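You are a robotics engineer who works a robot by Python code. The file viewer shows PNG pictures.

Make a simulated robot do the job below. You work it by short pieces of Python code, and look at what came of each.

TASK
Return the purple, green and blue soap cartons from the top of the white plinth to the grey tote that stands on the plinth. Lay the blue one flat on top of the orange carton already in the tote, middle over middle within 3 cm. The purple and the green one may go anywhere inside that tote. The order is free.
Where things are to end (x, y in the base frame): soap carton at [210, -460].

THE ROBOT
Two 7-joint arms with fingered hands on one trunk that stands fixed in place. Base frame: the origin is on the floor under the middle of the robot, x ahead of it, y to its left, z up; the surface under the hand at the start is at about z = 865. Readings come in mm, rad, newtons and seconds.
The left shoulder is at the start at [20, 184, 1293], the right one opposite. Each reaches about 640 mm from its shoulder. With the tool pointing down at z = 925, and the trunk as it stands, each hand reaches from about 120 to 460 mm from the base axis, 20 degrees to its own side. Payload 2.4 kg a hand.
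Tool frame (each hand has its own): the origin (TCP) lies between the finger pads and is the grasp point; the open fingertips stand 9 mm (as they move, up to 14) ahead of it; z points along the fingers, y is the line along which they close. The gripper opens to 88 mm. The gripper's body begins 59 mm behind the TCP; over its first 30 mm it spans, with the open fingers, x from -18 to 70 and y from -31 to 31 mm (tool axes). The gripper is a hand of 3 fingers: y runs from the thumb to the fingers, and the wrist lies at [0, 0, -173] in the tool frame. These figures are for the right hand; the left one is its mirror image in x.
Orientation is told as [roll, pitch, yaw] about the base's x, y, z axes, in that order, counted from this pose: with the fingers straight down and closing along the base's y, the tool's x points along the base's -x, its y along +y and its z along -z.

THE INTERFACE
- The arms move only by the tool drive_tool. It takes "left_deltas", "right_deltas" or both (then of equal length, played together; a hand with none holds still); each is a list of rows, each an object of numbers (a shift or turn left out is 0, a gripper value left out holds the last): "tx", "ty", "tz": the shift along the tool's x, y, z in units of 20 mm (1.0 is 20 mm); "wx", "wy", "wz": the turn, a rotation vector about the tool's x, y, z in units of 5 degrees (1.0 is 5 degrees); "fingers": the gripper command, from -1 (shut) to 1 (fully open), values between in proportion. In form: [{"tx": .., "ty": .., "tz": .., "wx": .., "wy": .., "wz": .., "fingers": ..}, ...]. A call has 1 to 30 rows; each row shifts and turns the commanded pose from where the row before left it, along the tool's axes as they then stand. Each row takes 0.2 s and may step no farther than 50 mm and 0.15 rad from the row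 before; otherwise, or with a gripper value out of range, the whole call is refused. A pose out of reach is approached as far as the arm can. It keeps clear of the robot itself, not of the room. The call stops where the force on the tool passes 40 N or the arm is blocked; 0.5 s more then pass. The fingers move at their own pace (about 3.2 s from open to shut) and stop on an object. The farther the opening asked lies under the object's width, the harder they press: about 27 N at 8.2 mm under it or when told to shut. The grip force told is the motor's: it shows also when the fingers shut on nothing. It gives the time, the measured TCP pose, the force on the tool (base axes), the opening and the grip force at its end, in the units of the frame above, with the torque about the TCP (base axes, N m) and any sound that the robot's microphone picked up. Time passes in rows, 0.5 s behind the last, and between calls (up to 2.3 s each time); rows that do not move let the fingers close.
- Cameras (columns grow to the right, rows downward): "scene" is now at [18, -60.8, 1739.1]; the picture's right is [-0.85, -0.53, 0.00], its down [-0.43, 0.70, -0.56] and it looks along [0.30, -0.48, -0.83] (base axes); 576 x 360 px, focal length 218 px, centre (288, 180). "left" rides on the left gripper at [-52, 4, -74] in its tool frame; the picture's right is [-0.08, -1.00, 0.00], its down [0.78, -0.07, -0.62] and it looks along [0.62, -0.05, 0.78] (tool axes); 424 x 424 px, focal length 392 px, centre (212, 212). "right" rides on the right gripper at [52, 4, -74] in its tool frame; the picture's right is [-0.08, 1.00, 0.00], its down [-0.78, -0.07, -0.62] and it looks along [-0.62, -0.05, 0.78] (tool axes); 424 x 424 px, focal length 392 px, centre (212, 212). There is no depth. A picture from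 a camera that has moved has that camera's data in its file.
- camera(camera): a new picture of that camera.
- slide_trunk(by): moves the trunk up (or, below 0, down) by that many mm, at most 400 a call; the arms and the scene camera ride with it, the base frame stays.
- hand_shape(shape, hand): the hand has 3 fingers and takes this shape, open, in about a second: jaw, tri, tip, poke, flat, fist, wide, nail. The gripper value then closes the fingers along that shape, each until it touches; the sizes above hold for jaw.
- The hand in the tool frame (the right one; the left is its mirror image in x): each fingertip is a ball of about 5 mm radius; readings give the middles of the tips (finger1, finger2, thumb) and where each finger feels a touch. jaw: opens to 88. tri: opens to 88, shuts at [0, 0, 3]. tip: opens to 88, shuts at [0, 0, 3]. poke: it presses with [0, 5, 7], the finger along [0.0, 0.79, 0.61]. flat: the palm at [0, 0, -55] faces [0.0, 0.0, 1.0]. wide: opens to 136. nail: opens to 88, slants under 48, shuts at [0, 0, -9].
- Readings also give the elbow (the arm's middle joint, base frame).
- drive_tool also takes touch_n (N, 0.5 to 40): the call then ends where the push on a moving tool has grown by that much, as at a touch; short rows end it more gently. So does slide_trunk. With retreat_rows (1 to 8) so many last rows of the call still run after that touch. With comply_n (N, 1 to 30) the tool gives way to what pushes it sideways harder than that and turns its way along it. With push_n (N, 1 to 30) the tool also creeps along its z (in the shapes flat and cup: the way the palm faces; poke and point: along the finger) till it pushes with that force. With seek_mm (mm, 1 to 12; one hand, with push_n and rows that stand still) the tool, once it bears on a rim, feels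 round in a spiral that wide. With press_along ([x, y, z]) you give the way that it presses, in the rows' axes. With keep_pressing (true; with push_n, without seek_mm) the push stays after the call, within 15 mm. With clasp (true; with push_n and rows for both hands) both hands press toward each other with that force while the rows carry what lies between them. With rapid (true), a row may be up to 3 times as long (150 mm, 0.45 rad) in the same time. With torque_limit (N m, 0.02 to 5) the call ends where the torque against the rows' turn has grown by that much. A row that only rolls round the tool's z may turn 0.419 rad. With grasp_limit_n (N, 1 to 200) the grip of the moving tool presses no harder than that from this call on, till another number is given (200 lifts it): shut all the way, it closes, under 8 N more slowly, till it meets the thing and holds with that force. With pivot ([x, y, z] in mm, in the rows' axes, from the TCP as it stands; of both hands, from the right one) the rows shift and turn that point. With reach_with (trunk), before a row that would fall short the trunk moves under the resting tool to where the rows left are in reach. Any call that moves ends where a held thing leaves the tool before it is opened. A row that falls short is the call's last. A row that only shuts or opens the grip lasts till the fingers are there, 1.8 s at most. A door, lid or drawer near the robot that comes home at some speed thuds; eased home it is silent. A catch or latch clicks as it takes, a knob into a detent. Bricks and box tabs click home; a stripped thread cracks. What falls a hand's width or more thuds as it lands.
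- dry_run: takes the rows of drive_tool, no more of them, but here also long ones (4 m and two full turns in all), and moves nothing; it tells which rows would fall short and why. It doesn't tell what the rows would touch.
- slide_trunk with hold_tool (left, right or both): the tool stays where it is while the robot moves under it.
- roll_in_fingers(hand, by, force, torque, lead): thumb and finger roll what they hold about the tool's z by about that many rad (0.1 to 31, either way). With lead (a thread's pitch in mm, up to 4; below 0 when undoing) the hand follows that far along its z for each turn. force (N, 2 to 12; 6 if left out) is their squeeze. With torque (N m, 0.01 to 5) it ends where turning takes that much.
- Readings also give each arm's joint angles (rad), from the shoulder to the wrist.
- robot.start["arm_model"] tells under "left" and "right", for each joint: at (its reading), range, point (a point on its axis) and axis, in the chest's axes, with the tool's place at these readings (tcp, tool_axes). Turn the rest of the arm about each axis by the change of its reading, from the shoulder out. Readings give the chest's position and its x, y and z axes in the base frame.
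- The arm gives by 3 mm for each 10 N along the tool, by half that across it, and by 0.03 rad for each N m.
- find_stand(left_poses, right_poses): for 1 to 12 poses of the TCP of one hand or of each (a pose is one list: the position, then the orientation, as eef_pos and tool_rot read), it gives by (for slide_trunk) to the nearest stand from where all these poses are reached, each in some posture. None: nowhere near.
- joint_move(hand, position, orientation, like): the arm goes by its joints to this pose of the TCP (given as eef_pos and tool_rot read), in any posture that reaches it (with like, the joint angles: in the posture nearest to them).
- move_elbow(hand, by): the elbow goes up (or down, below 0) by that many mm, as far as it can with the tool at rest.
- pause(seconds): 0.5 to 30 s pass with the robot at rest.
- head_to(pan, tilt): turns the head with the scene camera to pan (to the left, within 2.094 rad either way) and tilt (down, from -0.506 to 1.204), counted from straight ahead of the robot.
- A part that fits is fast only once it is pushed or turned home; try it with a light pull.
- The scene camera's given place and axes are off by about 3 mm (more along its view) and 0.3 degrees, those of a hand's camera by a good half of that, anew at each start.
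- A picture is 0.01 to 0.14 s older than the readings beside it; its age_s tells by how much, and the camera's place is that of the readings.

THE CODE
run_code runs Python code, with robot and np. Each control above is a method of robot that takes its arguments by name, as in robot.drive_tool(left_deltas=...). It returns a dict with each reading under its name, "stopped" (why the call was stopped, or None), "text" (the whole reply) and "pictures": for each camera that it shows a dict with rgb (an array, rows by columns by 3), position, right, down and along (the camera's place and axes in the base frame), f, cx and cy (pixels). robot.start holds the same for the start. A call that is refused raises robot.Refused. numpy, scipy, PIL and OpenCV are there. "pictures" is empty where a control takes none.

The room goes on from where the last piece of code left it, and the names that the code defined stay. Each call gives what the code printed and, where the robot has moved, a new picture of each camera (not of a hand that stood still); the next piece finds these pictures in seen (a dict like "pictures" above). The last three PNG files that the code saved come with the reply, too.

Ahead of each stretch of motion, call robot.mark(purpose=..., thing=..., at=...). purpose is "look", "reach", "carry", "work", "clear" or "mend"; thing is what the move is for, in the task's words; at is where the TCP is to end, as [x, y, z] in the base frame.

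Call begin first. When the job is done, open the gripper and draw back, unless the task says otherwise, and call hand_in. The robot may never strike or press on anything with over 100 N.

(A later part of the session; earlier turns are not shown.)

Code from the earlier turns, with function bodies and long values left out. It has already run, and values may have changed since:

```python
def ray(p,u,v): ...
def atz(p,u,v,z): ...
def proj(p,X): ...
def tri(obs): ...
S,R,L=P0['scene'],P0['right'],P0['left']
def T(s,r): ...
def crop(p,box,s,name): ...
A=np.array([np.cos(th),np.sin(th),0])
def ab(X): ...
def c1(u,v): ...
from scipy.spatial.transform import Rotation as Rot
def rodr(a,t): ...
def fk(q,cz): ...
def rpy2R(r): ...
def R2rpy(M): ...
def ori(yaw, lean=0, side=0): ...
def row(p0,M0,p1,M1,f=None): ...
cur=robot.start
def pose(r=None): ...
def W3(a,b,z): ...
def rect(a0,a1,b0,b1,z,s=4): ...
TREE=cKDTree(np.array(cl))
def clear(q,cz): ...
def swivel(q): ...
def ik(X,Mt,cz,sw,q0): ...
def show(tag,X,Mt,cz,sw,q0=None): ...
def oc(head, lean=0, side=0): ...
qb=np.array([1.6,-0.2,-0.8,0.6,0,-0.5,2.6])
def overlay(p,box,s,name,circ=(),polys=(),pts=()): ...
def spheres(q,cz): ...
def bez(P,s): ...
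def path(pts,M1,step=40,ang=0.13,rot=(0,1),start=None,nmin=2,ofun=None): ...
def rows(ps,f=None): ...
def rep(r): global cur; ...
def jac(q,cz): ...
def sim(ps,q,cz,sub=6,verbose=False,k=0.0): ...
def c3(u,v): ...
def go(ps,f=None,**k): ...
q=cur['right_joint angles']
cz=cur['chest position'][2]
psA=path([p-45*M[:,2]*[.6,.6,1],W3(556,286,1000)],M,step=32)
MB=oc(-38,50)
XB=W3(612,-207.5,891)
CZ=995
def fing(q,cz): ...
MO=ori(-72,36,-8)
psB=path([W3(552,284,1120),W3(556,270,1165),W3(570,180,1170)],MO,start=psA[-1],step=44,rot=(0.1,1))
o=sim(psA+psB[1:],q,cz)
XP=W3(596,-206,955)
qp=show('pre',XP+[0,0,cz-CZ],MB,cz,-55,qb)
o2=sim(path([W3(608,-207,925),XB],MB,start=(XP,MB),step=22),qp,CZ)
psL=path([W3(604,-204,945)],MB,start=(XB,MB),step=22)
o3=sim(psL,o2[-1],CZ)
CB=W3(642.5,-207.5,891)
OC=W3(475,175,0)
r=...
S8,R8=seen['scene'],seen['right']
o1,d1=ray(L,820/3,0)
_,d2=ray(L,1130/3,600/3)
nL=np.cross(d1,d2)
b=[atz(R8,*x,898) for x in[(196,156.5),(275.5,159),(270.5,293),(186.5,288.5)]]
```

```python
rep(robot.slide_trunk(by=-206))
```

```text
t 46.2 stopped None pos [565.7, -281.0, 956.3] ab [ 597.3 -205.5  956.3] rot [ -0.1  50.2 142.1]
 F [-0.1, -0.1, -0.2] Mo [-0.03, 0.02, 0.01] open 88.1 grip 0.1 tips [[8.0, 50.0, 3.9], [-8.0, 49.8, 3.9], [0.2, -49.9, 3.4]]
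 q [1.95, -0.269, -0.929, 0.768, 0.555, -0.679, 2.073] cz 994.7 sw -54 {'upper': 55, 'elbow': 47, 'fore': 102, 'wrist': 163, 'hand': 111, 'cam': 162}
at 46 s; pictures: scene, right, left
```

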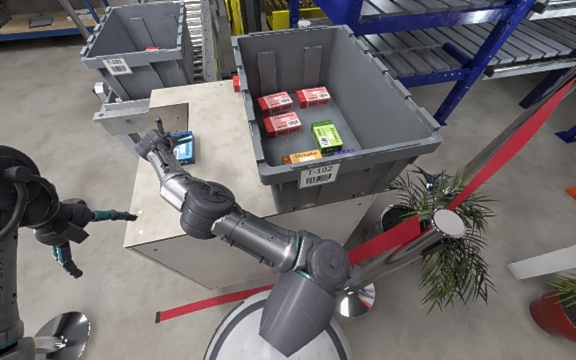

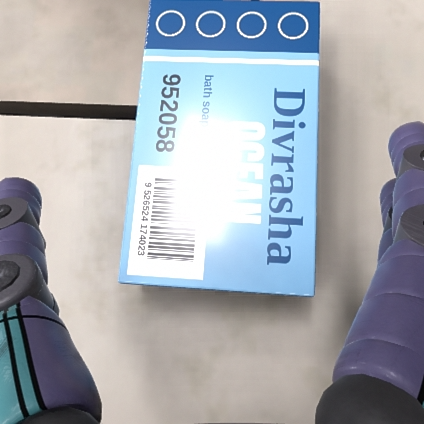

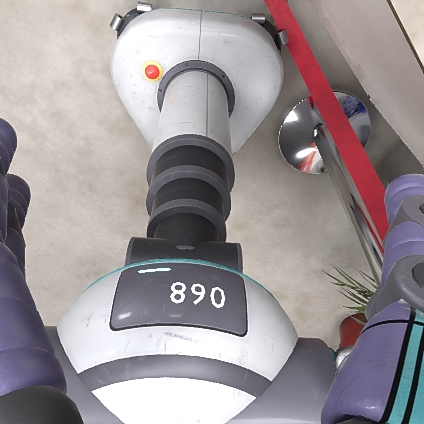

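```python
S9,R9=seen['scene'],seen['right']
for z in(895,897,899):
    b=[atz(R9,*x,z) for x in[(149,0),(321,1),(314.5,296.5),(119,282)]];print([ab(x) for x in b],ab(np.mean(b,0)))
XB=W3(613,-207,891)
psC=path([W3(609,-207,925),XB],MB,step=20)
o2=sim(psC,cur['right_joint angles'],cur['chest position'][2],verbose=True)
print(robot.dry_run(right_deltas=rows(psC))['text'])
```

```text
[array([ 697.1, -245.3,  895. ]), array([ 698. , -170.7,  895. ]), array([ 574.5, -170.6,  895. ]), array([ 574.4, -243.6,  895. ])] [ 636.  -207.5  895. ]
[array([ 695.4, -244.6,  897. ]), array([ 696.3, -171.1,  897. ]), array([ 574.5, -170.9,  897. ]), array([ 574.4, -243. ,  897. ])] [ 635.1 -207.4  897. ]
[array([ 693.7, -244. ,  899. ]), array([ 694.7, -171.5,  899. ]), array([ 574.5, -171.3,  899. ]), array([ 574.4, -242.3,  899. ])] [ 634.3 -207.3  899. ]
1 [ 600.4 -205.9  947.5] err 0.0 [1.92, -0.25, -0.93, 0.73, 0.55, -0.68, 2.09] sw -54 [53, 45, 101, 155, 103, 154]
2 [ 605.3 -206.4  931.2] err 0.0 [1.87, -0.23, -0.94, 0.69, 0.55, -0.66, 2.11] sw -55 [52, 45, 102, 138, 86, 138]
3 [ 609.2 -206.8  914.6] err 0.0 [1.82, -0.21, -0.95, 0.66, 0.55, -0.64, 2.14] sw -55 [52, 47, 104, 122, 70, 121]
4 [ 612.1 -207.   897.8] err 0.0 [1.77, -0.19, -0.97, 0.63, 0.54, -0.62, 2.16] sw -56 [54, 50, 107, 105, 53, 104]
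5 [ 613. -207.  891.] err 0.0 [1.75, -0.19, -0.97, 0.61, 0.54, -0.62, 2.18] sw -56 [55, 52, 108, 98, 46, 97]
every row is in reach
right fingertips at the last pose, as now bent (base frame): [[553.0, -333.0, 894.0], [544.0, -328.0, 882.0], [610.0, -252.0, 889.0]]
at 46 s; pictures: scene
```

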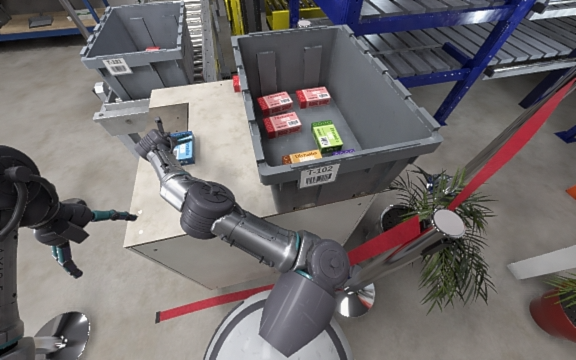

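```python
XB=W3(614,-207,889.5)
psC=path([W3(610,-207,925),XB],MB,step=20)
robot.mark(purpose='reach',thing='blue soap carton',at=XB.round().tolist())
r=go(psC)
if r and r['stopped'] is None and np.linalg.norm(r['right_ft_force'])<5:
    rep(robot.drive_tool(right_deltas=[dict(fingers=-1)]))
```

```text
t 47.6 stopped None pos [577.5, -290.6, 890.3] ab [ 612.4 -207.1  890.3] rot [ -0.3  49.7 141.7]
 F [1.1, -1.1, 3.0] Mo [0.1, 0.02, 0.01] open 88.1 grip 0.1 tips [[8.0, 50.0, 3.9], [-8.5, 50.2, 3.6], [-0.4, -50.9, 3.0]]
 q [1.761, -0.195, -0.955, 0.634, 0.541, -0.609, 2.169] cz 994.6 sw -55 {'upper': 55, 'elbow': 52, 'fore': 108, 'wrist': 98, 'hand': 46, 'cam': 97}
  {'right_touch': [None, [-8.8, 35.7, -25.8], [-3.6, -39.0, -17.2]], "right joints allow a turn about the tool's z of": [0.873, -5.76]}
t 48.9 stopped None pos [577.0, -290.1, 892.0] ab [ 611.7 -207.1  892. ] rot [ -0.7  49.6 141.3]
 F [0.8, 0.7, 4.5] Mo [0.09, 0.01, -0.1] open 81.6 grip 26.6 tips [[7.9, 41.6, 4.3], [-8.0, 42.1, 5.4], [0.3, -40.0, 4.6]]
 q [1.763, -0.195, -0.955, 0.634, 0.543, -0.611, 2.173] cz 994.6 sw -55 {'upper': 55, 'elbow': 51, 'fore': 108, 'wrist': 99, 'hand': 47, 'cam': 98}
  {'left_mean force': [0.07, -0.17, -0.05], 'right_mean force': [0.71, 0.58, 3.35], 'right_touch': [[8.0, 40.6, 4.2], [-7.3, 36.5, -23.4], [-1.5, -38.0, -14.1]], "right joints allow a turn about the tool's z of": [0.873, -5.76]}
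at 49 s; pictures: scene, right
```

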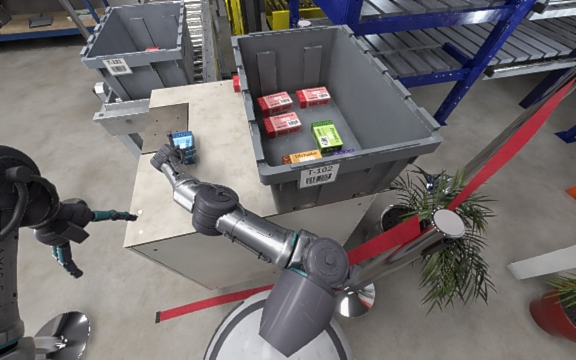

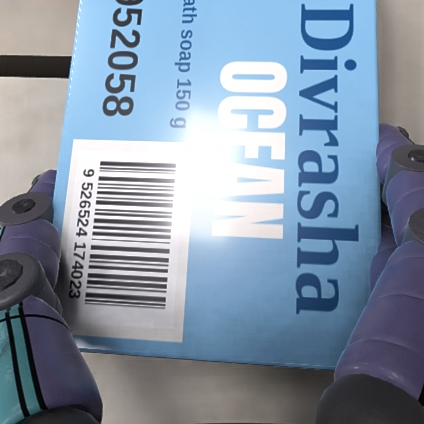

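```python
R10=seen['right'];BP=pose()
robot.mark(purpose='carry',thing='blue soap carton',at=[190,-475,934])
ps=path([W3(609,-206,915)],MB,step=8)
r=go(ps)
```

```text
t 50.0 stopped None pos [574.9, -290.2, 910.9] ab [ 610.3 -205.6  910.9] rot [  0.6  50.2 142.4]
 F [0.3, -0.9, -2.0] Mo [0.03, 0.04, -0.04] open 80.6 grip 27.1 tips [[7.9, 41.6, 4.3], [-8.0, 42.1, 5.4], [0.3, -40.0, 4.6]]
 q [1.819, -0.22, -0.949, 0.684, 0.536, -0.623, 2.142] cz 994.6 sw -55 {'upper': 54, 'elbow': 49, 'fore': 106, 'wrist': 117, 'hand': 66, 'cam': 117}
  {'right_touch': [[8.4, 39.3, 5.2], [-8.0, 36.5, -22.6], [-0.7, -36.6, -13.9]], "right joints allow a turn about the tool's z of": [0.873, -5.76]}
at 50 s; pictures: scene, right
```

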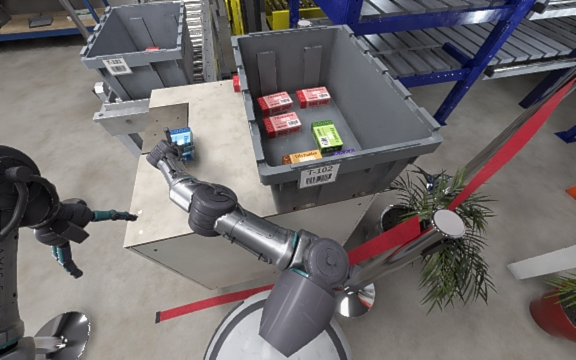

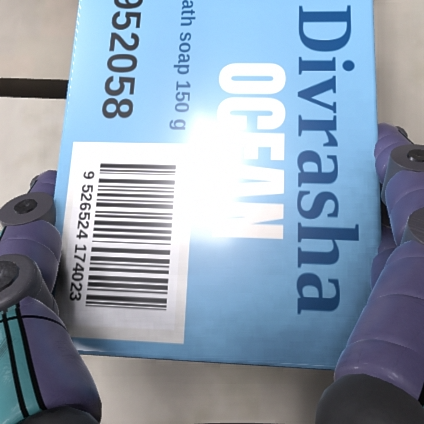

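```python
import cv2
R11=seen['right']
def gray(p): return cv2.cvtColor(p['rgb'],cv2.COLOR_RGB2GRAY)
def hp(p):
    g=np.log(gray(p).astype(np.float32)+10);g=g-cv2.GaussianBlur(g,(0,0),8);g/=np.sqrt(cv2.GaussianBlur(g*g,(0,0),10))+0.03
    return np.clip(128+50*g,0,255).astype(np.uint8)
mask=np.zeros((424,424),np.uint8);mask[15:325,88:352]=255;mask[60:240,170:280]=0
F0=cv2.goodFeaturesToTrack(gray(R10),120,0.05,7,mask=mask)
K=np.array([[392.1,0,212],[0,392.1,212],[0,0,1]])
def camR(p): return np.array([p['right'],p['down'],p['along']])
CBW=W3(636,-207.3,897)
def held(p):
    f,st,_=cv2.calcOpticalFlowPyrLK(hp(R10),hp(p),F0,None,winSize=(25,25),maxLevel=2)
    ok=st.ravel()==1
    obj=np.array([atz(R10,*x,897)-CBW for x in F0[ok,0]])
    rv0=cv2.Rodrigues(camR(R10))[0];tv0=(camR(R10)@(CBW-np.array(R10['position']))).reshape(3,1)
    H,inl=cv2.findHomography(F0[ok],f[ok],cv2.RANSAC,1.5);inl=inl.ravel()==1
    _,rv,tv=cv2.solvePnP(obj[inl],f[ok][inl].astype(float),K,None,rv0.copy(),tv0.copy(),True)
    Rc=cv2.Rodrigues(rv)[0]
    slip=np.degrees(Rot.from_matrix(camR(R10).T@Rc).as_rotvec())
    Rw=camR(p).T@Rc;c=camR(p).T@tv.ravel()+np.array(p['position'])
    print('n',inl.sum(),'slip deg(a,b,z)',np.round(ab(slip),2).tolist(),'shift',np.round(ab(camR(R10).T@(tv-tv0).ravel()),2).tolist(),'top centre',c,ab(c),'rpy',Rot.from_matrix(Rw).as_euler('xyz',degrees=True))
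    return c,Rw
held(R11)
rr=robot.camera(camera='right');print(rr.get('t'));held(rr['pictures']['right'])
def c2(u,v): return 250+u/8,110+v/8
oo=[atz(S8,*c2(*x),903) for x in[(262,636),(503,589),(549,716),(292,770)]];print('orange',ab(np.mean(oo,0)),np.mean(oo,0),[ab(x) for x in oo])
gg=[atz(S8,*c2(*x),903) for x in[(454,394),(586,372),(662,552),(519,580)]];print('green',ab(np.mean(gg,0)))
p,M=pose();q=cur['right_joint angles']
CB=W3(637,-207.3,892);OC=W3(476,174,0)
for turn,CZ2,amid in((78,1200,540),(78,1200,600),(85,1190,600),(90,1180,600),(85,1230,600)):
    Rz=Rot.from_euler('z',turn,degrees=True).as_matrix();MP=Rz@MB
    XE=OC+Rz@(BP[0]-CB);XE[2]=892+5+37;e=ab(XE)
    st=(p+[0,0,CZ2-995],MB)
    psD=path([W3(600,-170,1195),W3(amid,0,1185),W3(e[0],e[1],1205),W3(e[0],e[1],1110)],MP,start=st,step=36,ang=0.11,rot=(0,0.9))
    psE=path([XE],MP,start=psD[-1],step=36)
    o4=sim(psD+psE[1:],q,CZ2);print(turn,CZ2,amid,[round(swivel(x)) for x in o4[::2]],max(x[0] for x in o4).round(2),clear(o4[-1],CZ2),round(swivel(o4[-1])))
```

```text
n 89 slip deg(a,b,z) [-0.02, -0.58, 0.56] shift [-0.19, -0.25, -0.47] top centre [ 591.7 -308.5  916.8] [ 635.1 -204.7  916.8] rpy [-0.7  0.5  0.5]
None
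n 89 slip deg(a,b,z) [-0.02, -0.57, 0.56] shift [-0.19, -0.25, -0.47] top centre [ 591.7 -308.5  916.8] [ 635.1 -204.7  916.8] rpy [-0.7  0.5  0.5]
orange [471.3 175.  903. ] [ 206.3 -458.4  903. ] [array([509.4, 112.3, 903. ]), array([509.5, 238.3, 903. ]), array([433.5, 238.9, 903. ]), array([432.7, 110.5, 903. ])]
green [576.  286.6 903. ]
78 1200 540 [-49, -21, 8, 27, 18, 4, 1, 1, 1, 4, 10] 2.97 {'upper': 81, 'elbow': 54, 'fore': 50, 'wrist': 42, 'hand': 66, 'cam': 126} 13
78 1200 600 [-49, -22, 7, 27, 24, 7, 3, 1, 1, 4, 11] 2.97 {'upper': 81, 'elbow': 54, 'fore': 49, 'wrist': 42, 'hand': 66, 'cam': 126} 13
85 1190 600 [-50, -24, 3, 24, 30, 12, 6, 5, 4, 5, 9, 18] 2.97 {'upper': 66, 'elbow': 36, 'fore': 49, 'wrist': 40, 'hand': 65, 'cam': 132} 18
90 1180 600 [-50, -24, 3, 23, 31, 13, 8, 8, 7, 8, 12, 23] 2.97 {'upper': 53, 'elbow': 21, 'fore': 44, 'wrist': 40, 'hand': 66, 'cam': 136} 23
85 1230 600 [-50, -22, 7, 28, 35, 16, 9, 7, 7, 9, 17, 33] 2.97 {'upper': 65, 'elbow': 25, 'fore': 36, 'wrist': 40, 'hand': 65, 'cam': 132} 33
at 50 s; pictures: none, as the robot has not moved
```

```python
turn=80
Rz=Rot.from_euler('z',turn,degrees=True).as_matrix();MP=Rz@MB
OC=W3(474,176,0)
XE=OC+Rz@(BP[0]-CB);XE[2]=892+5+37;e=ab(XE);print(e)
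for CZ2,pts,rot in((1220,[(620,-170,1200),(640,60,1185),(560,210,1190),(e[0],e[1],1195)],(0.3,0.95)),
                   (1220,[(590,-170,1200),(540,60,1185),(500,200,1190),(e[0],e[1],1195)],(0.3,0.95)),
                   (1220,[(540,-190,1200),(460,-60,1185),(460,180,1190),(e[0],e[1],1195)],(0.0,0.6)),
                   (1280,[(560,-170,1196),(500,0,1190),(480,180,1190),(e[0],e[1],1195)],(0.0,0.9)),
                   (1280,[(560,-170,1196),(500,0,1190),(480,180,1190),(e[0],e[1],1195)],(0.25,0.9))):
    st=(p+[0,0,CZ2-995],MB)
    psD=path([W3(*x) for x in pts]+[W3(e[0],e[1],1120)],MP,start=st,step=36,ang=0.11,rot=rot)
    o4=sim(psD,q,CZ2,sub=4);print(CZ2,rot,len(o4),[round(swivel(x)) for x in o4[::2]],'q1',max(x[0] for x in o4).round(2),'q2',min(x[1] for x in o4).round(2),'q6',max(x[5] for x in o4).round(2))
    psE=path([XE],MP,start=(psD[-1][0]-[0,0,CZ2-1220],MP),step=36)
    o5=sim(psE,o4[-1],1220,sub=4);print('   ',clear(o5[-1],1220),round(swivel(o5[-1])))
```

```text
[469.8 200.9 934. ]
1220 (0.3, 0.95) 20 [-52, -40, -25, 2, 23, 12, 2, -1, -1, 0] q1 2.97 q2 -0.21 q6 -0.05
    {'upper': 82, 'elbow': 47, 'fore': 46, 'wrist': 39, 'hand': 64, 'cam': 125} 19
1220 (0.3, 0.95) 20 [-52, -39, -24, 1, 14, 4, -3, -4, -3, -1] q1 2.97 q2 -0.29 q6 0.08
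    {'upper': 82, 'elbow': 48, 'fore': 46, 'wrist': 39, 'hand': 64, 'cam': 125} 19
1220 (0.0, 0.6) 18 [-49, -24, 3, 23, 31, 11, 6, 3, 1] q1 2.97 q2 -0.25 q6 0.0
    {'upper': 82, 'elbow': 47, 'fore': 46, 'wrist': 39, 'hand': 64, 'cam': 125} 19
1280 (0.0, 0.9) 17 [-48, -13, 11, 29, 13, 5, 2, 1, 2] q1 2.97 q2 -0.26 q6 0.21
    {'upper': 82, 'elbow': 47, 'fore': 46, 'wrist': 39, 'hand': 64, 'cam': 125} 19
1280 (0.25, 0.9) 19 [-51, -36, -13, 10, 18, 5, 1, -1, -1, 1] q1 2.97 q2 -0.35 q6 0.34
    {'upper': 82, 'elbow': 48, 'fore': 46, 'wrist': 39, 'hand': 64, 'cam': 125} 19
at 50 s; pictures: none, as the robot has not moved
```

```python
CZ2=1255
for zt,sw in((1185,-25),(1185,-15)):
    qt=show('t',W3(e[0],e[1],zt),MP,CZ2,sw,np.array([2.5,0.6,-1.4,1.3,0.9,-1.6,-0.8]))
    for s in np.linspace(0,1,11):
        qq=np.array(q)+(qt-q)*s;t,Mx,pts,_=fk(qq,CZ2);Rw=Mx@MB.T
        cs=[t+Rw@W3(a,b,z) for a in(-40,25,88) for b in(-37,37) for z in(-32,)]
        print(round(s,1),ab(t),'tilt',np.degrees(np.arccos(Rw[2,2])).round(1),min(clear(qq,CZ2).values()),TREE.query(cs)[0].min().round())
    psE=path([XE],MP,start=(W3(e[0],e[1],zt-50),MP),step=36)
    o5=sim(psE,qt,CZ2-50,sub=4);print('   ',clear(o5[-1],CZ2-50),round(swivel(o5[-1])),np.round(o5[-1],2).tolist())
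    psE=path([XE],MP,start=(W3(e[0],e[1],zt),MP),step=36)
    o5=sim(psE,qt,CZ2,sub=4);print('   ',clear(o5[-1],CZ2),round(swivel(o5[-1])),np.round(o5[-1],2).tolist())
```

```text
t cz 1255 sw -25 err 0.0 d 388 [2.6, 0.73, -1.41, 1.38, 1.03, -1.75, -0.99] {'upper': 158, 'elbow': 228, 'fore': 178, 'wrist': 165, 'hand': 165, 'cam': 206}
0.0 [ 608.7 -205.5 1171.3] tilt 0.4 154 197.0
0.1 [ 632.5 -131.9 1192. ] tilt 12.3 154 127.0
0.2 [ 641.4  -60.5 1207.1] tilt 22.9 155 78.0
0.3 [ 637.2    5.2 1215.8] tilt 31.6 147 56.0
0.4 [ 622.7   62.4 1218.4] tilt 38.0 152 29.0
0.5 [ 600.9  109.4 1215.8] tilt 41.3 157 36.0
0.6 [ 574.6  145.5 1209.8] tilt 40.8 158 54.0
0.7 [ 546.6  171.1 1202.1] tilt 36.2 158 65.0
0.8 [ 518.9  187.5 1194.6] tilt 27.5 158 69.0
0.9 [ 493.   196.6 1188.7] tilt 15.2 158 71.0
code34:8: RuntimeWarning: invalid value encountered in arccos
  print(round(s,1),ab(t),'tilt',np.degrees(np.arccos(Rw[2,2])).round(1),min(clear(qq,CZ2).values()),TREE.query(cs)[0].min().round())
1.0 [ 469.8  200.9 1185. ] tilt nan 158 77.0
    {'upper': 79, 'elbow': 59, 'fore': 51, 'wrist': 40, 'hand': 64, 'cam': 125} -5 [2.14, 1.31, -0.63, 1.12, 0.84, -1.3, -1.08]
    {'upper': 88, 'elbow': 55, 'fore': 51, 'wrist': 40, 'hand': 64, 'cam': 125} -6 [1.2, 1.34, 0.26, 0.87, 0.85, -1.31, -1.06]
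t cz 1255 sw -15 err 0.0 d 388 [2.74, 0.75, -1.37, 1.38, 0.9, -1.65, -0.92] {'upper': 159, 'elbow': 237, 'fore': 178, 'wrist': 165, 'hand': 165, 'cam': 206}
0.0 [ 608.7 -205.5 1171.3] tilt 0.4 154 197.0
0.1 [ 634.5 -132.  1199.9] tilt 11.6 154 131.0
0.2 [ 644.8  -59.5 1221.3] tilt 21.3 156 93.0
0.3 [ 641.7    8.1 1234.3] tilt 29.4 157 72.0
0.4 [ 627.8   67.7 1238.8] tilt 35.4 158 54.0
0.5 [ 606.1  116.9 1236. ] tilt 38.7 158 58.0
0.6 [ 579.6  154.5 1227.7] tilt 38.5 159 71.0
0.7 [ 550.7  180.3 1216.3] tilt 34.5 159 79.0
0.8 [ 521.9  195.4 1204. ] tilt 26.5 159 80.0
0.9 [ 494.5  201.5 1193.1] tilt 14.8 159 77.0
1.0 [ 469.8  200.9 1185. ] tilt nan 159 77.0
    {'upper': 81, 'elbow': 55, 'fore': 51, 'wrist': 40, 'hand': 64, 'cam': 125} 5 [2.4, 1.38, -0.73, 1.12, 0.66, -1.23, -1.0]
    {'upper': 71, 'elbow': 28, 'fore': 25, 'wrist': 38, 'hand': 64, 'cam': 125} 42 [2.63, 1.77, -0.42, 0.87, -0.02, -1.17, -0.72]
at 50 s; pictures: none, as the robot has not moved
```

```python
robot.mark(purpose='carry',thing='blue soap carton',at=XE.round().tolist())
r=rep(robot.slide_trunk(by=215))
c,Rw=held(robot.camera(camera='right')['pictures']['right'])
psD=path([W3(600,-190,1200),W3(560,-40,1200),W3(520,130,1185),W3(e[0],e[1],1205),W3(e[0]+4,e[1],1120)],MP,step=34,ang=0.10,rot=(0.3,0.95))
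o4=sim(psD,cur['right_joint angles'],cur['chest position'][2],verbose=True)
print([int(TREE.query([X+Mx@MB.T@W3(a,b,-32) for a in(-40,0,45,88) for b in(-37,0,37)])[0].min()) for X,Mx in psD])
print(robot.dry_run(right_deltas=rows(psD))['text'])
```

```text
t 53.1 stopped None pos [574.7, -291.1, 1125.9] ab [ 610.8 -204.8 1125.9] rot [  0.6  50.2 142.4]
 F [-0.2, -1.0, -1.5] Mo [-0.02, 0.0, 0.0] open 79.3 grip 26.7 tips [[7.8, 41.3, 5.4], [-8.0, 40.9, 5.3], [0.3, -40.0, 4.6]]
 q [1.822, -0.218, -0.941, 0.684, 0.525, -0.621, 2.145] cz 1210.7 sw -55 {'upper': 120, 'elbow': 124, 'fore': 172, 'wrist': 212, 'hand': 204, 'cam': 229}
  {'right_touch': [[8.5, 39.0, 5.4], [-8.2, 36.4, -23.1], [-0.3, -36.7, -14.9]]}
n 89 slip deg(a,b,z) [0.32, -0.89, 0.98] shift [-0.4, -0.81, -0.4] top centre [ 591.8 -306.1 1131.8] [ 633.5 -206.4 1131.8] rpy [-0.2  0.5  1. ]
1 [ 607.4 -197.9 1142.5] err 0.0 [1.89, -0.23, -0.91, 0.77, 0.54, -0.61, 2.08] sw -53 [125, 137, 183, 214, 202, 230]
2 [ 599.1 -173.7 1163.5] err 0.0 [2.05, -0.28, -0.82, 1.02, 0.57, -0.51, 1.93] sw -48 [129, 168, 206, 208, 189, 222]
3 [ 590.  -143.8 1175.4] err 0.0 [2.2, -0.28, -0.73, 1.26, 0.58, -0.41, 1.79] sw -42 [131, 194, 208, 196, 170, 209]
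4 [ 580.8 -112.4 1182.4] err 0.0 [2.34, -0.25, -0.65, 1.45, 0.58, -0.3, 1.67] sw -36 [131, 215, 195, 182, 150, 193]
5 [ 572.1  -82.3 1186.6] err 0.0 [2.49, -0.16, -0.55, 1.62, 0.54, -0.18, 1.53] sw -26 [131, 236, 182, 170, 132, 179]
6 [ 564.2  -54.9 1189. ] err 0.0 [2.65, 0.02, -0.45, 1.76, 0.44, -0.06, 1.35] sw -12 [131, 256, 171, 159, 117, 166]
7 [ 555.8  -26.7 1190.5] err 0.0 [2.8, 0.19, -0.42, 1.87, 0.31, -0.01, 1.21] sw 2 [131, 267, 167, 156, 106, 158]
8 [ 547.3    1.6 1191.3] err 0.0 [2.95, 0.35, -0.46, 1.95, 0.19, -0.01, 1.09] sw 13 [131, 265, 168, 157, 104, 155]
9 [ 538.6   29.4 1191.3] err 53.5 [2.97, 0.48, -0.55, 2.0, 0.08, -0.07, 0.95] sw 18 [131, 250, 141, 133, 62, 108]
10 [ 529.9   56.3 1190.7] err 110.3 [2.97, 0.52, -0.72, 2.05, 0.19, -0.2, 0.62] sw 15 [131, 243, 133, 124, 52, 69]
11 [ 521.3   81.9 1189.4] err 65.9 [2.97, 0.42, -0.88, 1.99, 0.91, -0.47, -0.15] sw 7 [131, 258, 167, 150, 87, 112]
12 [ 512.9  105.8 1187.5] err 2.9 [2.97, 0.33, -1.07, 1.92, 1.18, -0.85, -0.42] sw 0 [131, 270, 190, 173, 136, 172]
13 [ 504.8  127.5 1184.8] err 1.1 [2.97, 0.39, -1.16, 1.85, 1.11, -1.0, -0.49] sw -1 [131, 263, 190, 172, 152, 182]
14 [ 497.3  146.8 1181.1] err 0.7 [2.97, 0.45, -1.24, 1.77, 1.03, -1.13, -0.55] sw -1 [131, 255, 189, 171, 162, 191]
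15 [ 490.4  163.4 1176.2] err 0.4 [2.97, 0.52, -1.29, 1.69, 0.96, -1.25, -0.6] sw -2 [131, 245, 187, 170, 158, 198]
16 [ 484.3  177.1 1169.7] err 0.2 [2.97, 0.59, -1.32, 1.6, 0.9, -1.35, -0.66] sw -2 [131, 235, 179, 165, 153, 196]
17 [ 479.4  187.8 1161.2] err 0.0 [2.97, 0.66, -1.33, 1.52, 0.83, -1.42, -0.71] sw -1 [131, 223, 165, 150, 149, 190]
18 [ 475.8  195.3 1150.2] err 0.0 [2.96, 0.74, -1.32, 1.43, 0.77, -1.49, -0.75] sw -1 [131, 210, 150, 135, 143, 183]
19 [ 473.7  200.1 1133.4] err 0.0 [2.94, 0.81, -1.3, 1.36, 0.72, -1.52, -0.81] sw 0 [129, 196, 133, 118, 127, 173]
20 [ 473.8  200.9 1120. ] err 0.0 [2.93, 0.85, -1.29, 1.37, 0.72, -1.49, -0.83] sw 0 [128, 189, 121, 106, 116, 166]
[193, 186, 164, 137, 109, 83, 62, 51, 51, 51, 50, 49, 47, 44, 41, 42, 46, 50, 55, 61, 61]
every row is in reach
right fingertips at the last pose, as now bent (base frame): [[224.0, -501.0, 1124.0], [216.0, -508.0, 1112.0], [166.0, -444.0, 1118.0]]
at 53 s; pictures: scene, right, left
```

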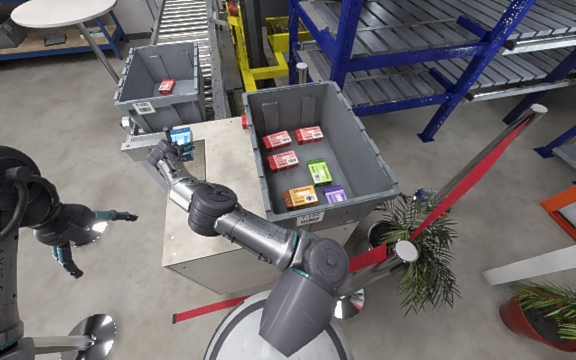

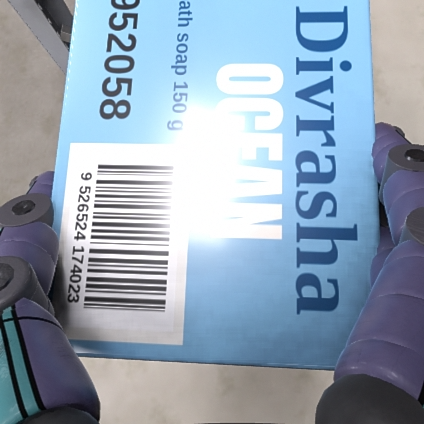

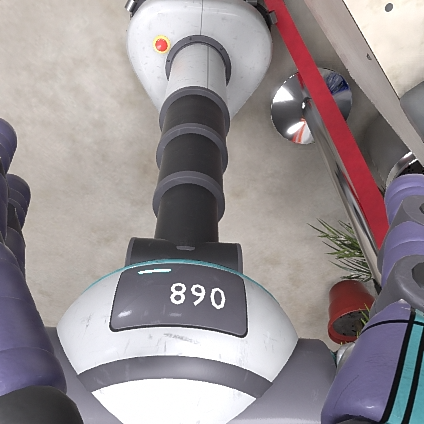

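```python
p,M=pose();q=cur['right_joint angles'];cz=cur['chest position'][2]
for pts,rot in(([(625,-185,1195),(720,-90,1190),(680,130,1175),(e[0]+10,e[1],1195)],(0.1,0.95)),
               ([(620,-185,1195),(690,-90,1190),(640,100,1175),(e[0]+10,e[1]-10,1195)],(0.05,0.9)),
               ([(620,-185,1195),(670,-110,1190),(600,60,1175),(e[0]+10,e[1]-10,1195)],(0.0,0.8))):
    psD=path([W3(*x) for x in pts]+[W3(e[0]+4,e[1],1120)],MP,step=34,ang=0.10,rot=rot)
    o4=sim(psD,q,cz,sub=4);print(rot,len(o4),[round(swivel(x)) for x in o4[::2]],'q1',max(x[0] for x in o4).round(2),'q2',min(x[1] for x in o4).round(2),'q4',min(x[3] for x in o4).round(2),'q6',max(x[5] for x in o4).round(2),'err',max(np.linalg.norm(fk(x,cz)[0]-y[0]) for x,y in zip(o4,psD[1:])).round(1),'amax',max(X@A for X,_ in psD).round())
    print('  ',min(int(TREE.query([X+Mx@MB.T@W3(a,b,-32) for a in(-40,0,45,88) for b in(-37,0,37)])[0].min()) for X,Mx in psD),min(min(clear(x,cz).values()) for x in o4))
    psE=path([XE],MP,start=psD[-1],step=36)
    o5=sim(psE,o4[-1],cz,sub=4);print('   ',clear(o5[-1],cz),round(swivel(o5[-1])),np.round(o5[-1],2).tolist())
```

```text
(0.1, 0.95) 18 [-54, -37, -11, 12, 26, 36, 19, 6, 3] q1 2.97 q2 -0.18 q4 0.65 q6 -0.41 err 23.2 amax 658.0
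   33 95
    {'upper': 81, 'elbow': 49, 'fore': 47, 'wrist': 39, 'hand': 64, 'cam': 125} 17 [2.82, 1.47, -0.98, 1.09, 0.46, -1.17, -0.91]
(0.05, 0.9) 18 [-53, -33, -7, 15, 30, 37, 19, 8, 3] q1 2.97 q2 -0.19 q4 0.68 q6 -0.35 err 26.8 amax 639.0
   30 95
    {'upper': 81, 'elbow': 49, 'fore': 47, 'wrist': 39, 'hand': 64, 'cam': 125} 17 [2.82, 1.47, -0.98, 1.09, 0.46, -1.17, -0.91]
(0.0, 0.8) 18 [-50, -30, -6, 15, 31, 41, 25, 14, 3] q1 2.97 q2 -0.2 q4 0.74 q6 -0.35 err 27.1 amax 627.0
   28 95
    {'upper': 81, 'elbow': 49, 'fore': 47, 'wrist': 39, 'hand': 64, 'cam': 125} 17 [2.82, 1.47, -0.98, 1.09, 0.46, -1.17, -0.91]
at 53 s; pictures: none, as the robot has not moved
```

```python
pts=[(620,-185,1200),(712,-90,1205),(672,130,1200),(e[0]+10,e[1],1210),(e[0]+4,e[1],1110)]
psD=path([W3(*x) for x in pts],MP,step=30,ang=0.09,rot=(0.1,0.93))
r=go(psD)
if r: c,Rw=held(robot.camera(camera='right')['pictures']['right'])
```

```text
t 57.7 stopped None pos [188.6, -476.5, 1110.9] ab [ 471.7  200.3 1110.9] rot [   0.2   50.1 -137.9]
 F [0.7, 0.6, -1.5] Mo [-0.03, 0.0, 0.0] open 79.2 grip 27.1 tips [[7.8, 41.3, 5.4], [-8.0, 40.9, 5.3], [0.3, -40.0, 4.6]]
 q [2.742, 0.826, -1.318, 1.389, 0.88, -1.567, -0.953] cz 1210.3 sw -12 {'upper': 126, 'elbow': 181, 'fore': 113, 'wrist': 99, 'hand': 109, 'cam': 158}
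  {'right_touch': [[7.5, 38.7, 4.4], [-8.1, 36.4, -22.9], [-0.6, -36.6, -13.8]], "right joints allow a turn about the tool's z of": [4.014, -2.094]}
n 89 slip deg(a,b,z) [0.38, -1.05, 1.23] shift [-0.42, -1.19, -0.48] top centre [ 208.9 -461.1 1116.5] [ 475.   175.1 1116.5] rpy [ 0.3  0.3 81.3]
at 58 s; pictures: scene, right
```

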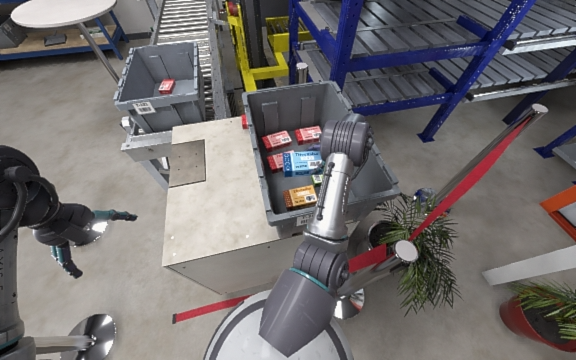

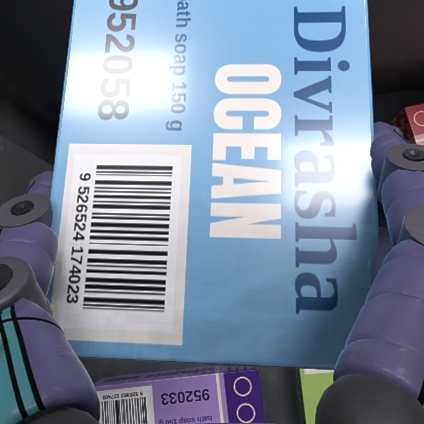

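```python
p,M=pose();q=cur['right_joint angles'];cz=cur['chest position'][2]
Rz=Rot.from_euler('z',7,degrees=True).as_matrix();MP2=Rz@MP
XE2=W3(474,176,0)+Rz@(p-c);XE2[2]=934;print(ab(XE2))
psT=path([XE2+[0,0,60],XE2],MP2,step=30,rot=(0,0.7))
o5=sim(psT,q,cz,verbose=True)
if min(min(clear(x,cz).values()) for x in o5)>30:
    robot.mark(purpose='carry',thing='blue soap carton',at=XE2.round().tolist())
    r=go(path([XE2+[0,0,70],XE2+[0,0,17]],MP2,step=28,rot=(0,0.7)))
    c,Rw=held(robot.camera(camera='right')['pictures']['right'])
    if r['stopped'] is None and np.linalg.norm(c[:2]-[208,-461])<8 and min(clear(np.array(r['right_joint angles']),cz).values())>25:
        p,M=pose()
        r=rep(robot.drive_tool(right_deltas=[row(p,M,p-[0,0,3],M)]*9,touch_n=3))
        c,Rw=held(robot.camera(camera='right')['pictures']['right'])
```

```text
[473.8 201.4 934. ]
1 [ 472.   200.4 1094.5] err 0.0 [2.72, 0.87, -1.28, 1.37, 0.87, -1.54, -0.97] sw -11 [125, 172, 101, 87, 99, 152]
2 [ 472.5  200.7 1064.8] err 0.0 [2.67, 0.96, -1.22, 1.34, 0.85, -1.49, -1.01] sw -10 [122, 154, 79, 66, 82, 141]
3 [ 472.9  201.  1035.1] err 0.0 [2.61, 1.05, -1.13, 1.28, 0.82, -1.45, -1.03] sw -8 [120, 134, 63, 50, 71, 135]
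4 [ 473.3  201.2 1005.4] err 0.0 [2.54, 1.16, -1.01, 1.19, 0.76, -1.41, -1.03] sw -5 [111, 111, 55, 43, 68, 134]
5 [473.6 201.3 975.6] err 0.0 [2.44, 1.28, -0.82, 1.08, 0.64, -1.37, -1.0] sw 2 [97, 81, 54, 42, 67, 135]
6 [473.8 201.4 945.9] err 0.0 [2.32, 1.44, -0.52, 0.97, 0.44, -1.32, -0.92] sw 14 [78, 47, 52, 39, 64, 133]
7 [473.8 201.4 934. ] err 0.0 [2.3, 1.56, -0.29, 0.92, 0.19, -1.29, -0.81] sw 28 [62, 25, 40, 38, 63, 133]
at 58 s; pictures: none, as the robot has not moved
```

```python
Rz=Rot.from_euler('z',3,degrees=True).as_matrix();MP2=Rz@MP
XE2=W3(474,176,0)+Rz@(p-c);XE2[2]=934;print(ab(XE2))
psT=path([XE2+[0,0,60],XE2],MP2,step=30,rot=(0,0.7))
o5=sim(psT,q,cz);print(clear(o5[-1],cz),swivel(o5[-1]))
if min(min(clear(x,cz).values()) for x in o5)>30:
    robot.mark(purpose='carry',thing='blue soap carton',at=XE2.round().tolist())
    r=go(path([XE2+[0,0,70],XE2+[0,0,17]],MP2,step=28,rot=(0,0.7)))
    c,Rw=held(robot.camera(camera='right')['pictures']['right'])
    if r['stopped'] is None and np.linalg.norm(c[:2]-[208,-461])<8 and min(clear(np.array(r['right_joint angles']),cz).values())>25:
        p,M=pose()
        r=rep(robot.drive_tool(right_deltas=[row(p,M,p-[0,0,3],M)]*9,touch_n=3))
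        c,Rw=held(robot.camera(camera='right')['pictures']['right'])
```

```text
[472.  201.4 934. ]
{'upper': 76, 'elbow': 43, 'fore': 51, 'wrist': 38, 'hand': 63, 'cam': 129} 14.687523833677048
t 59.5 stopped None pos [190.7, -477.4, 951.0] ab [473.8 199.4 951. ] rot [  -0.4   50.2 -135. ]
 F [0.3, 0.4, -1.4] Mo [-0.03, 0.03, 0.02] open 79.3 grip 27.0 tips [[7.8, 41.3, 5.4], [-8.0, 40.9, 5.3], [0.7, -40.7, 5.8]]
 q [2.325, 1.339, -0.696, 1.084, 0.668, -1.302, -1.005] cz 1210.8 sw 3 {'upper': 89, 'elbow': 66, 'fore': 53, 'wrist': 41, 'hand': 66, 'cam': 130}
  {'right_touch': [[7.9, 39.4, 4.9], [-8.2, 35.2, -23.4], [-0.9, -37.2, -13.8]], "right joints allow a turn about the tool's z of": [4.189, -2.094]}
n 89 slip deg(a,b,z) [0.4, -1.0, 1.23] shift [-0.42, -1.19, -0.47] top centre [ 207.8 -461.4  955.8] [474.5 176.  955.8] rpy [ 0.6  0.2 84.6]
t 61.8 stopped stopped in row 9 (right hand): the force on the tool changed by as much as was asked; the commanded pose now lies on the row's line, as far along as the tool got pos [188.1, -478.7, 931.4] ab [472.9 202.2 931.4] rot [  -0.2   50.  -134.9]
 F [-0.3, 0.7, -2.3] Mo [-0.03, 0.0, 0.02] open 79.2 grip 27.5 tips [[7.8, 41.3, 5.4], [-8.0, 40.9, 5.3], [0.7, -40.7, 5.8]]
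 q [2.234, 1.471, -0.436, 0.991, 0.468, -1.257, -0.92] cz 1210.7 sw 14 {'upper': 73, 'elbow': 40, 'fore': 50, 'wrist': 37, 'hand': 62, 'cam': 129}
  {'right_touch': [[8.0, 38.8, 4.7], [-7.6, 35.5, -23.6], [-1.6, -36.9, -14.6]], "right joints allow a turn about the tool's z of": [4.189, -2.094], 'stopped in row 9 (right hand)': "the force on the tool changed by as much as was asked; the commanded pose now lies on the row's line, as far along as the tool got"}
n 89 slip deg(a,b,z) [0.37, -1.15, 1.36] shift [-0.45, -1.35, -0.52] top centre [ 205.9 -463.1  936.2] [474.3 178.6 936.2] rpy [ 0.5  0.4 84.7]
at 62 s; pictures: scene, right
```

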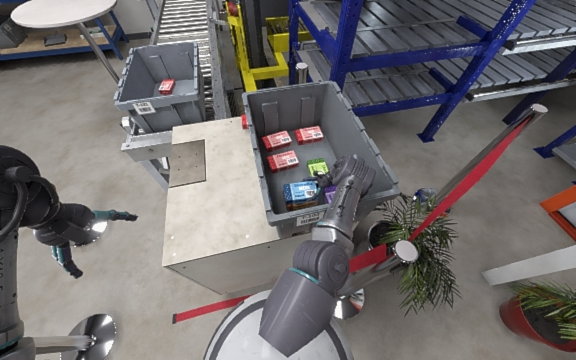

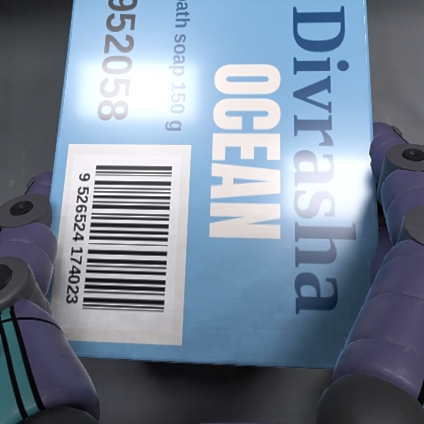

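```python
robot.mark(purpose='clear',thing='blue soap carton',at=W3(480,215,1180).round().tolist())
r=rep(robot.drive_tool(right_deltas=[dict(fingers=1)]))
p,M=pose()
psU=path([p+[0,0,30]],M,step=15)
psV=path([W3(476,208,1050),W3(480,215,1180)],M,start=psU[-1],step=38)
o6=sim(psU+psV[1:],cur['right_joint angles'],cz);m=min(min(clear(x,cz).values()) for x in o6);print(m)
if m>25: r=go(psU+psV[1:])
```

```text
t 63.4 stopped None pos [187.5, -479.6, 932.6] ab [473.1 203.2 932.6] rot [   0.1   49.9 -134.9]
 F [-0.4, 0.4, 2.9] Mo [0.06, 0.08, 0.1] open 88.1 grip 0.1 tips [[8.0, 44.8, 5.5], [-7.8, 46.6, 5.6], [-0.1, -49.4, 3.6]]
 q [2.238, 1.459, -0.461, 0.997, 0.492, -1.257, -0.932] cz 1210.8 sw 13 {'upper': 75, 'elbow': 42, 'fore': 49, 'wrist': 37, 'hand': 62, 'cam': 129}
  {'left_mean force': [-0.09, 0.11, 0.13], 'right_mean force': [0.16, -0.33, 1.5], 'right_touch': [None, [-9.3, 35.7, -20.7], [-2.4, -37.9, -14.3]], "right joints allow a turn about the tool's z of": [4.189, -2.094]}
37
t 66.1 stopped None pos [185.0, -490.7, 1178.2] ab [ 479.3  212.8 1178.2] rot [   0.1   49.9 -134.9]
 F [0.7, 0.3, 0.1] Mo [-0.02, 0.0, 0.07] open 87.4 grip 0.0 tips [[7.8, 48.6, 3.2], [-8.7, 48.6, 3.6], [-0.8, -49.5, 2.6]]
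 q [2.735, 0.775, -1.415, 1.155, 0.909, -1.841, -0.827] cz 1210.9 sw -17 {'upper': 127, 'elbow': 189, 'fore': 169, 'wrist': 154, 'hand': 153, 'cam': 208}
  {"right joints allow a turn about the tool's z of": [3.84, -2.269]}
at 66 s; pictures: scene, right
```

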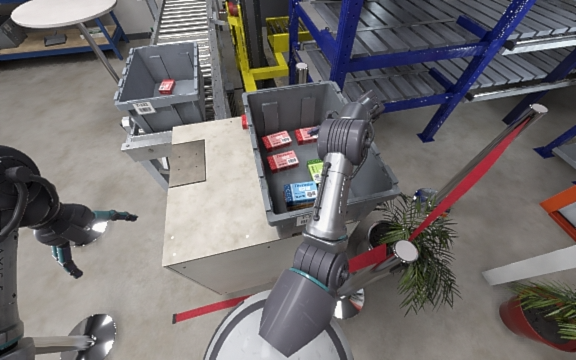

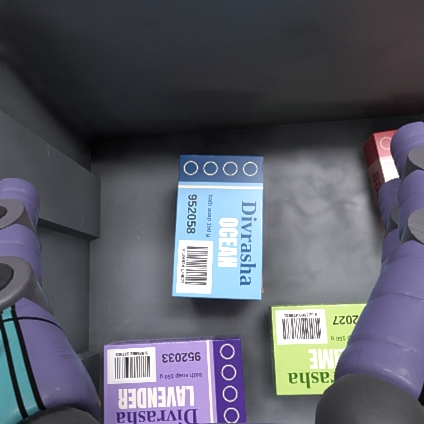

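```python
SF,RF=seen['scene'],seen['right']
b=[atz(RF,*x,937) for x in[(180,155),(263.5,156.5),(261.5,299.5),(172,296)]]
print(np.mean(b,0),[np.linalg.norm(b[i]-b[i-1]).round(1) for i in range(4)],'orange',np.mean(oo,0))
overlay(SF,(250,115,370,230),9,'c1.png',polys=[oo])
```

```text
[ 202.7 -463.6  937. ] [np.float64(123.0), np.float64(73.9), np.float64(122.6), np.float64(73.9)] orange [ 206.3 -458.4  903. ]
at 66 s; pictures: c1.png
```

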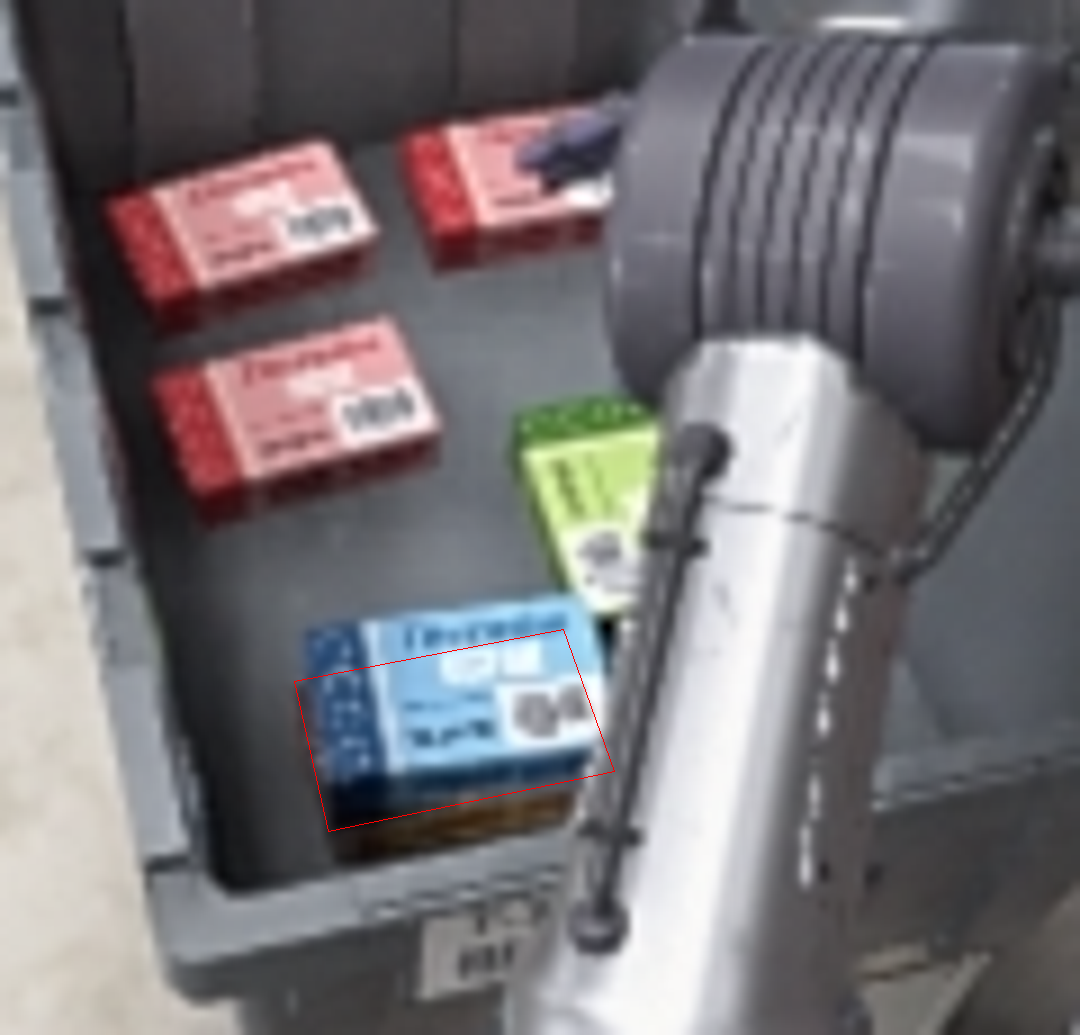

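Request:
hand_in()

```text
Handed in.
```

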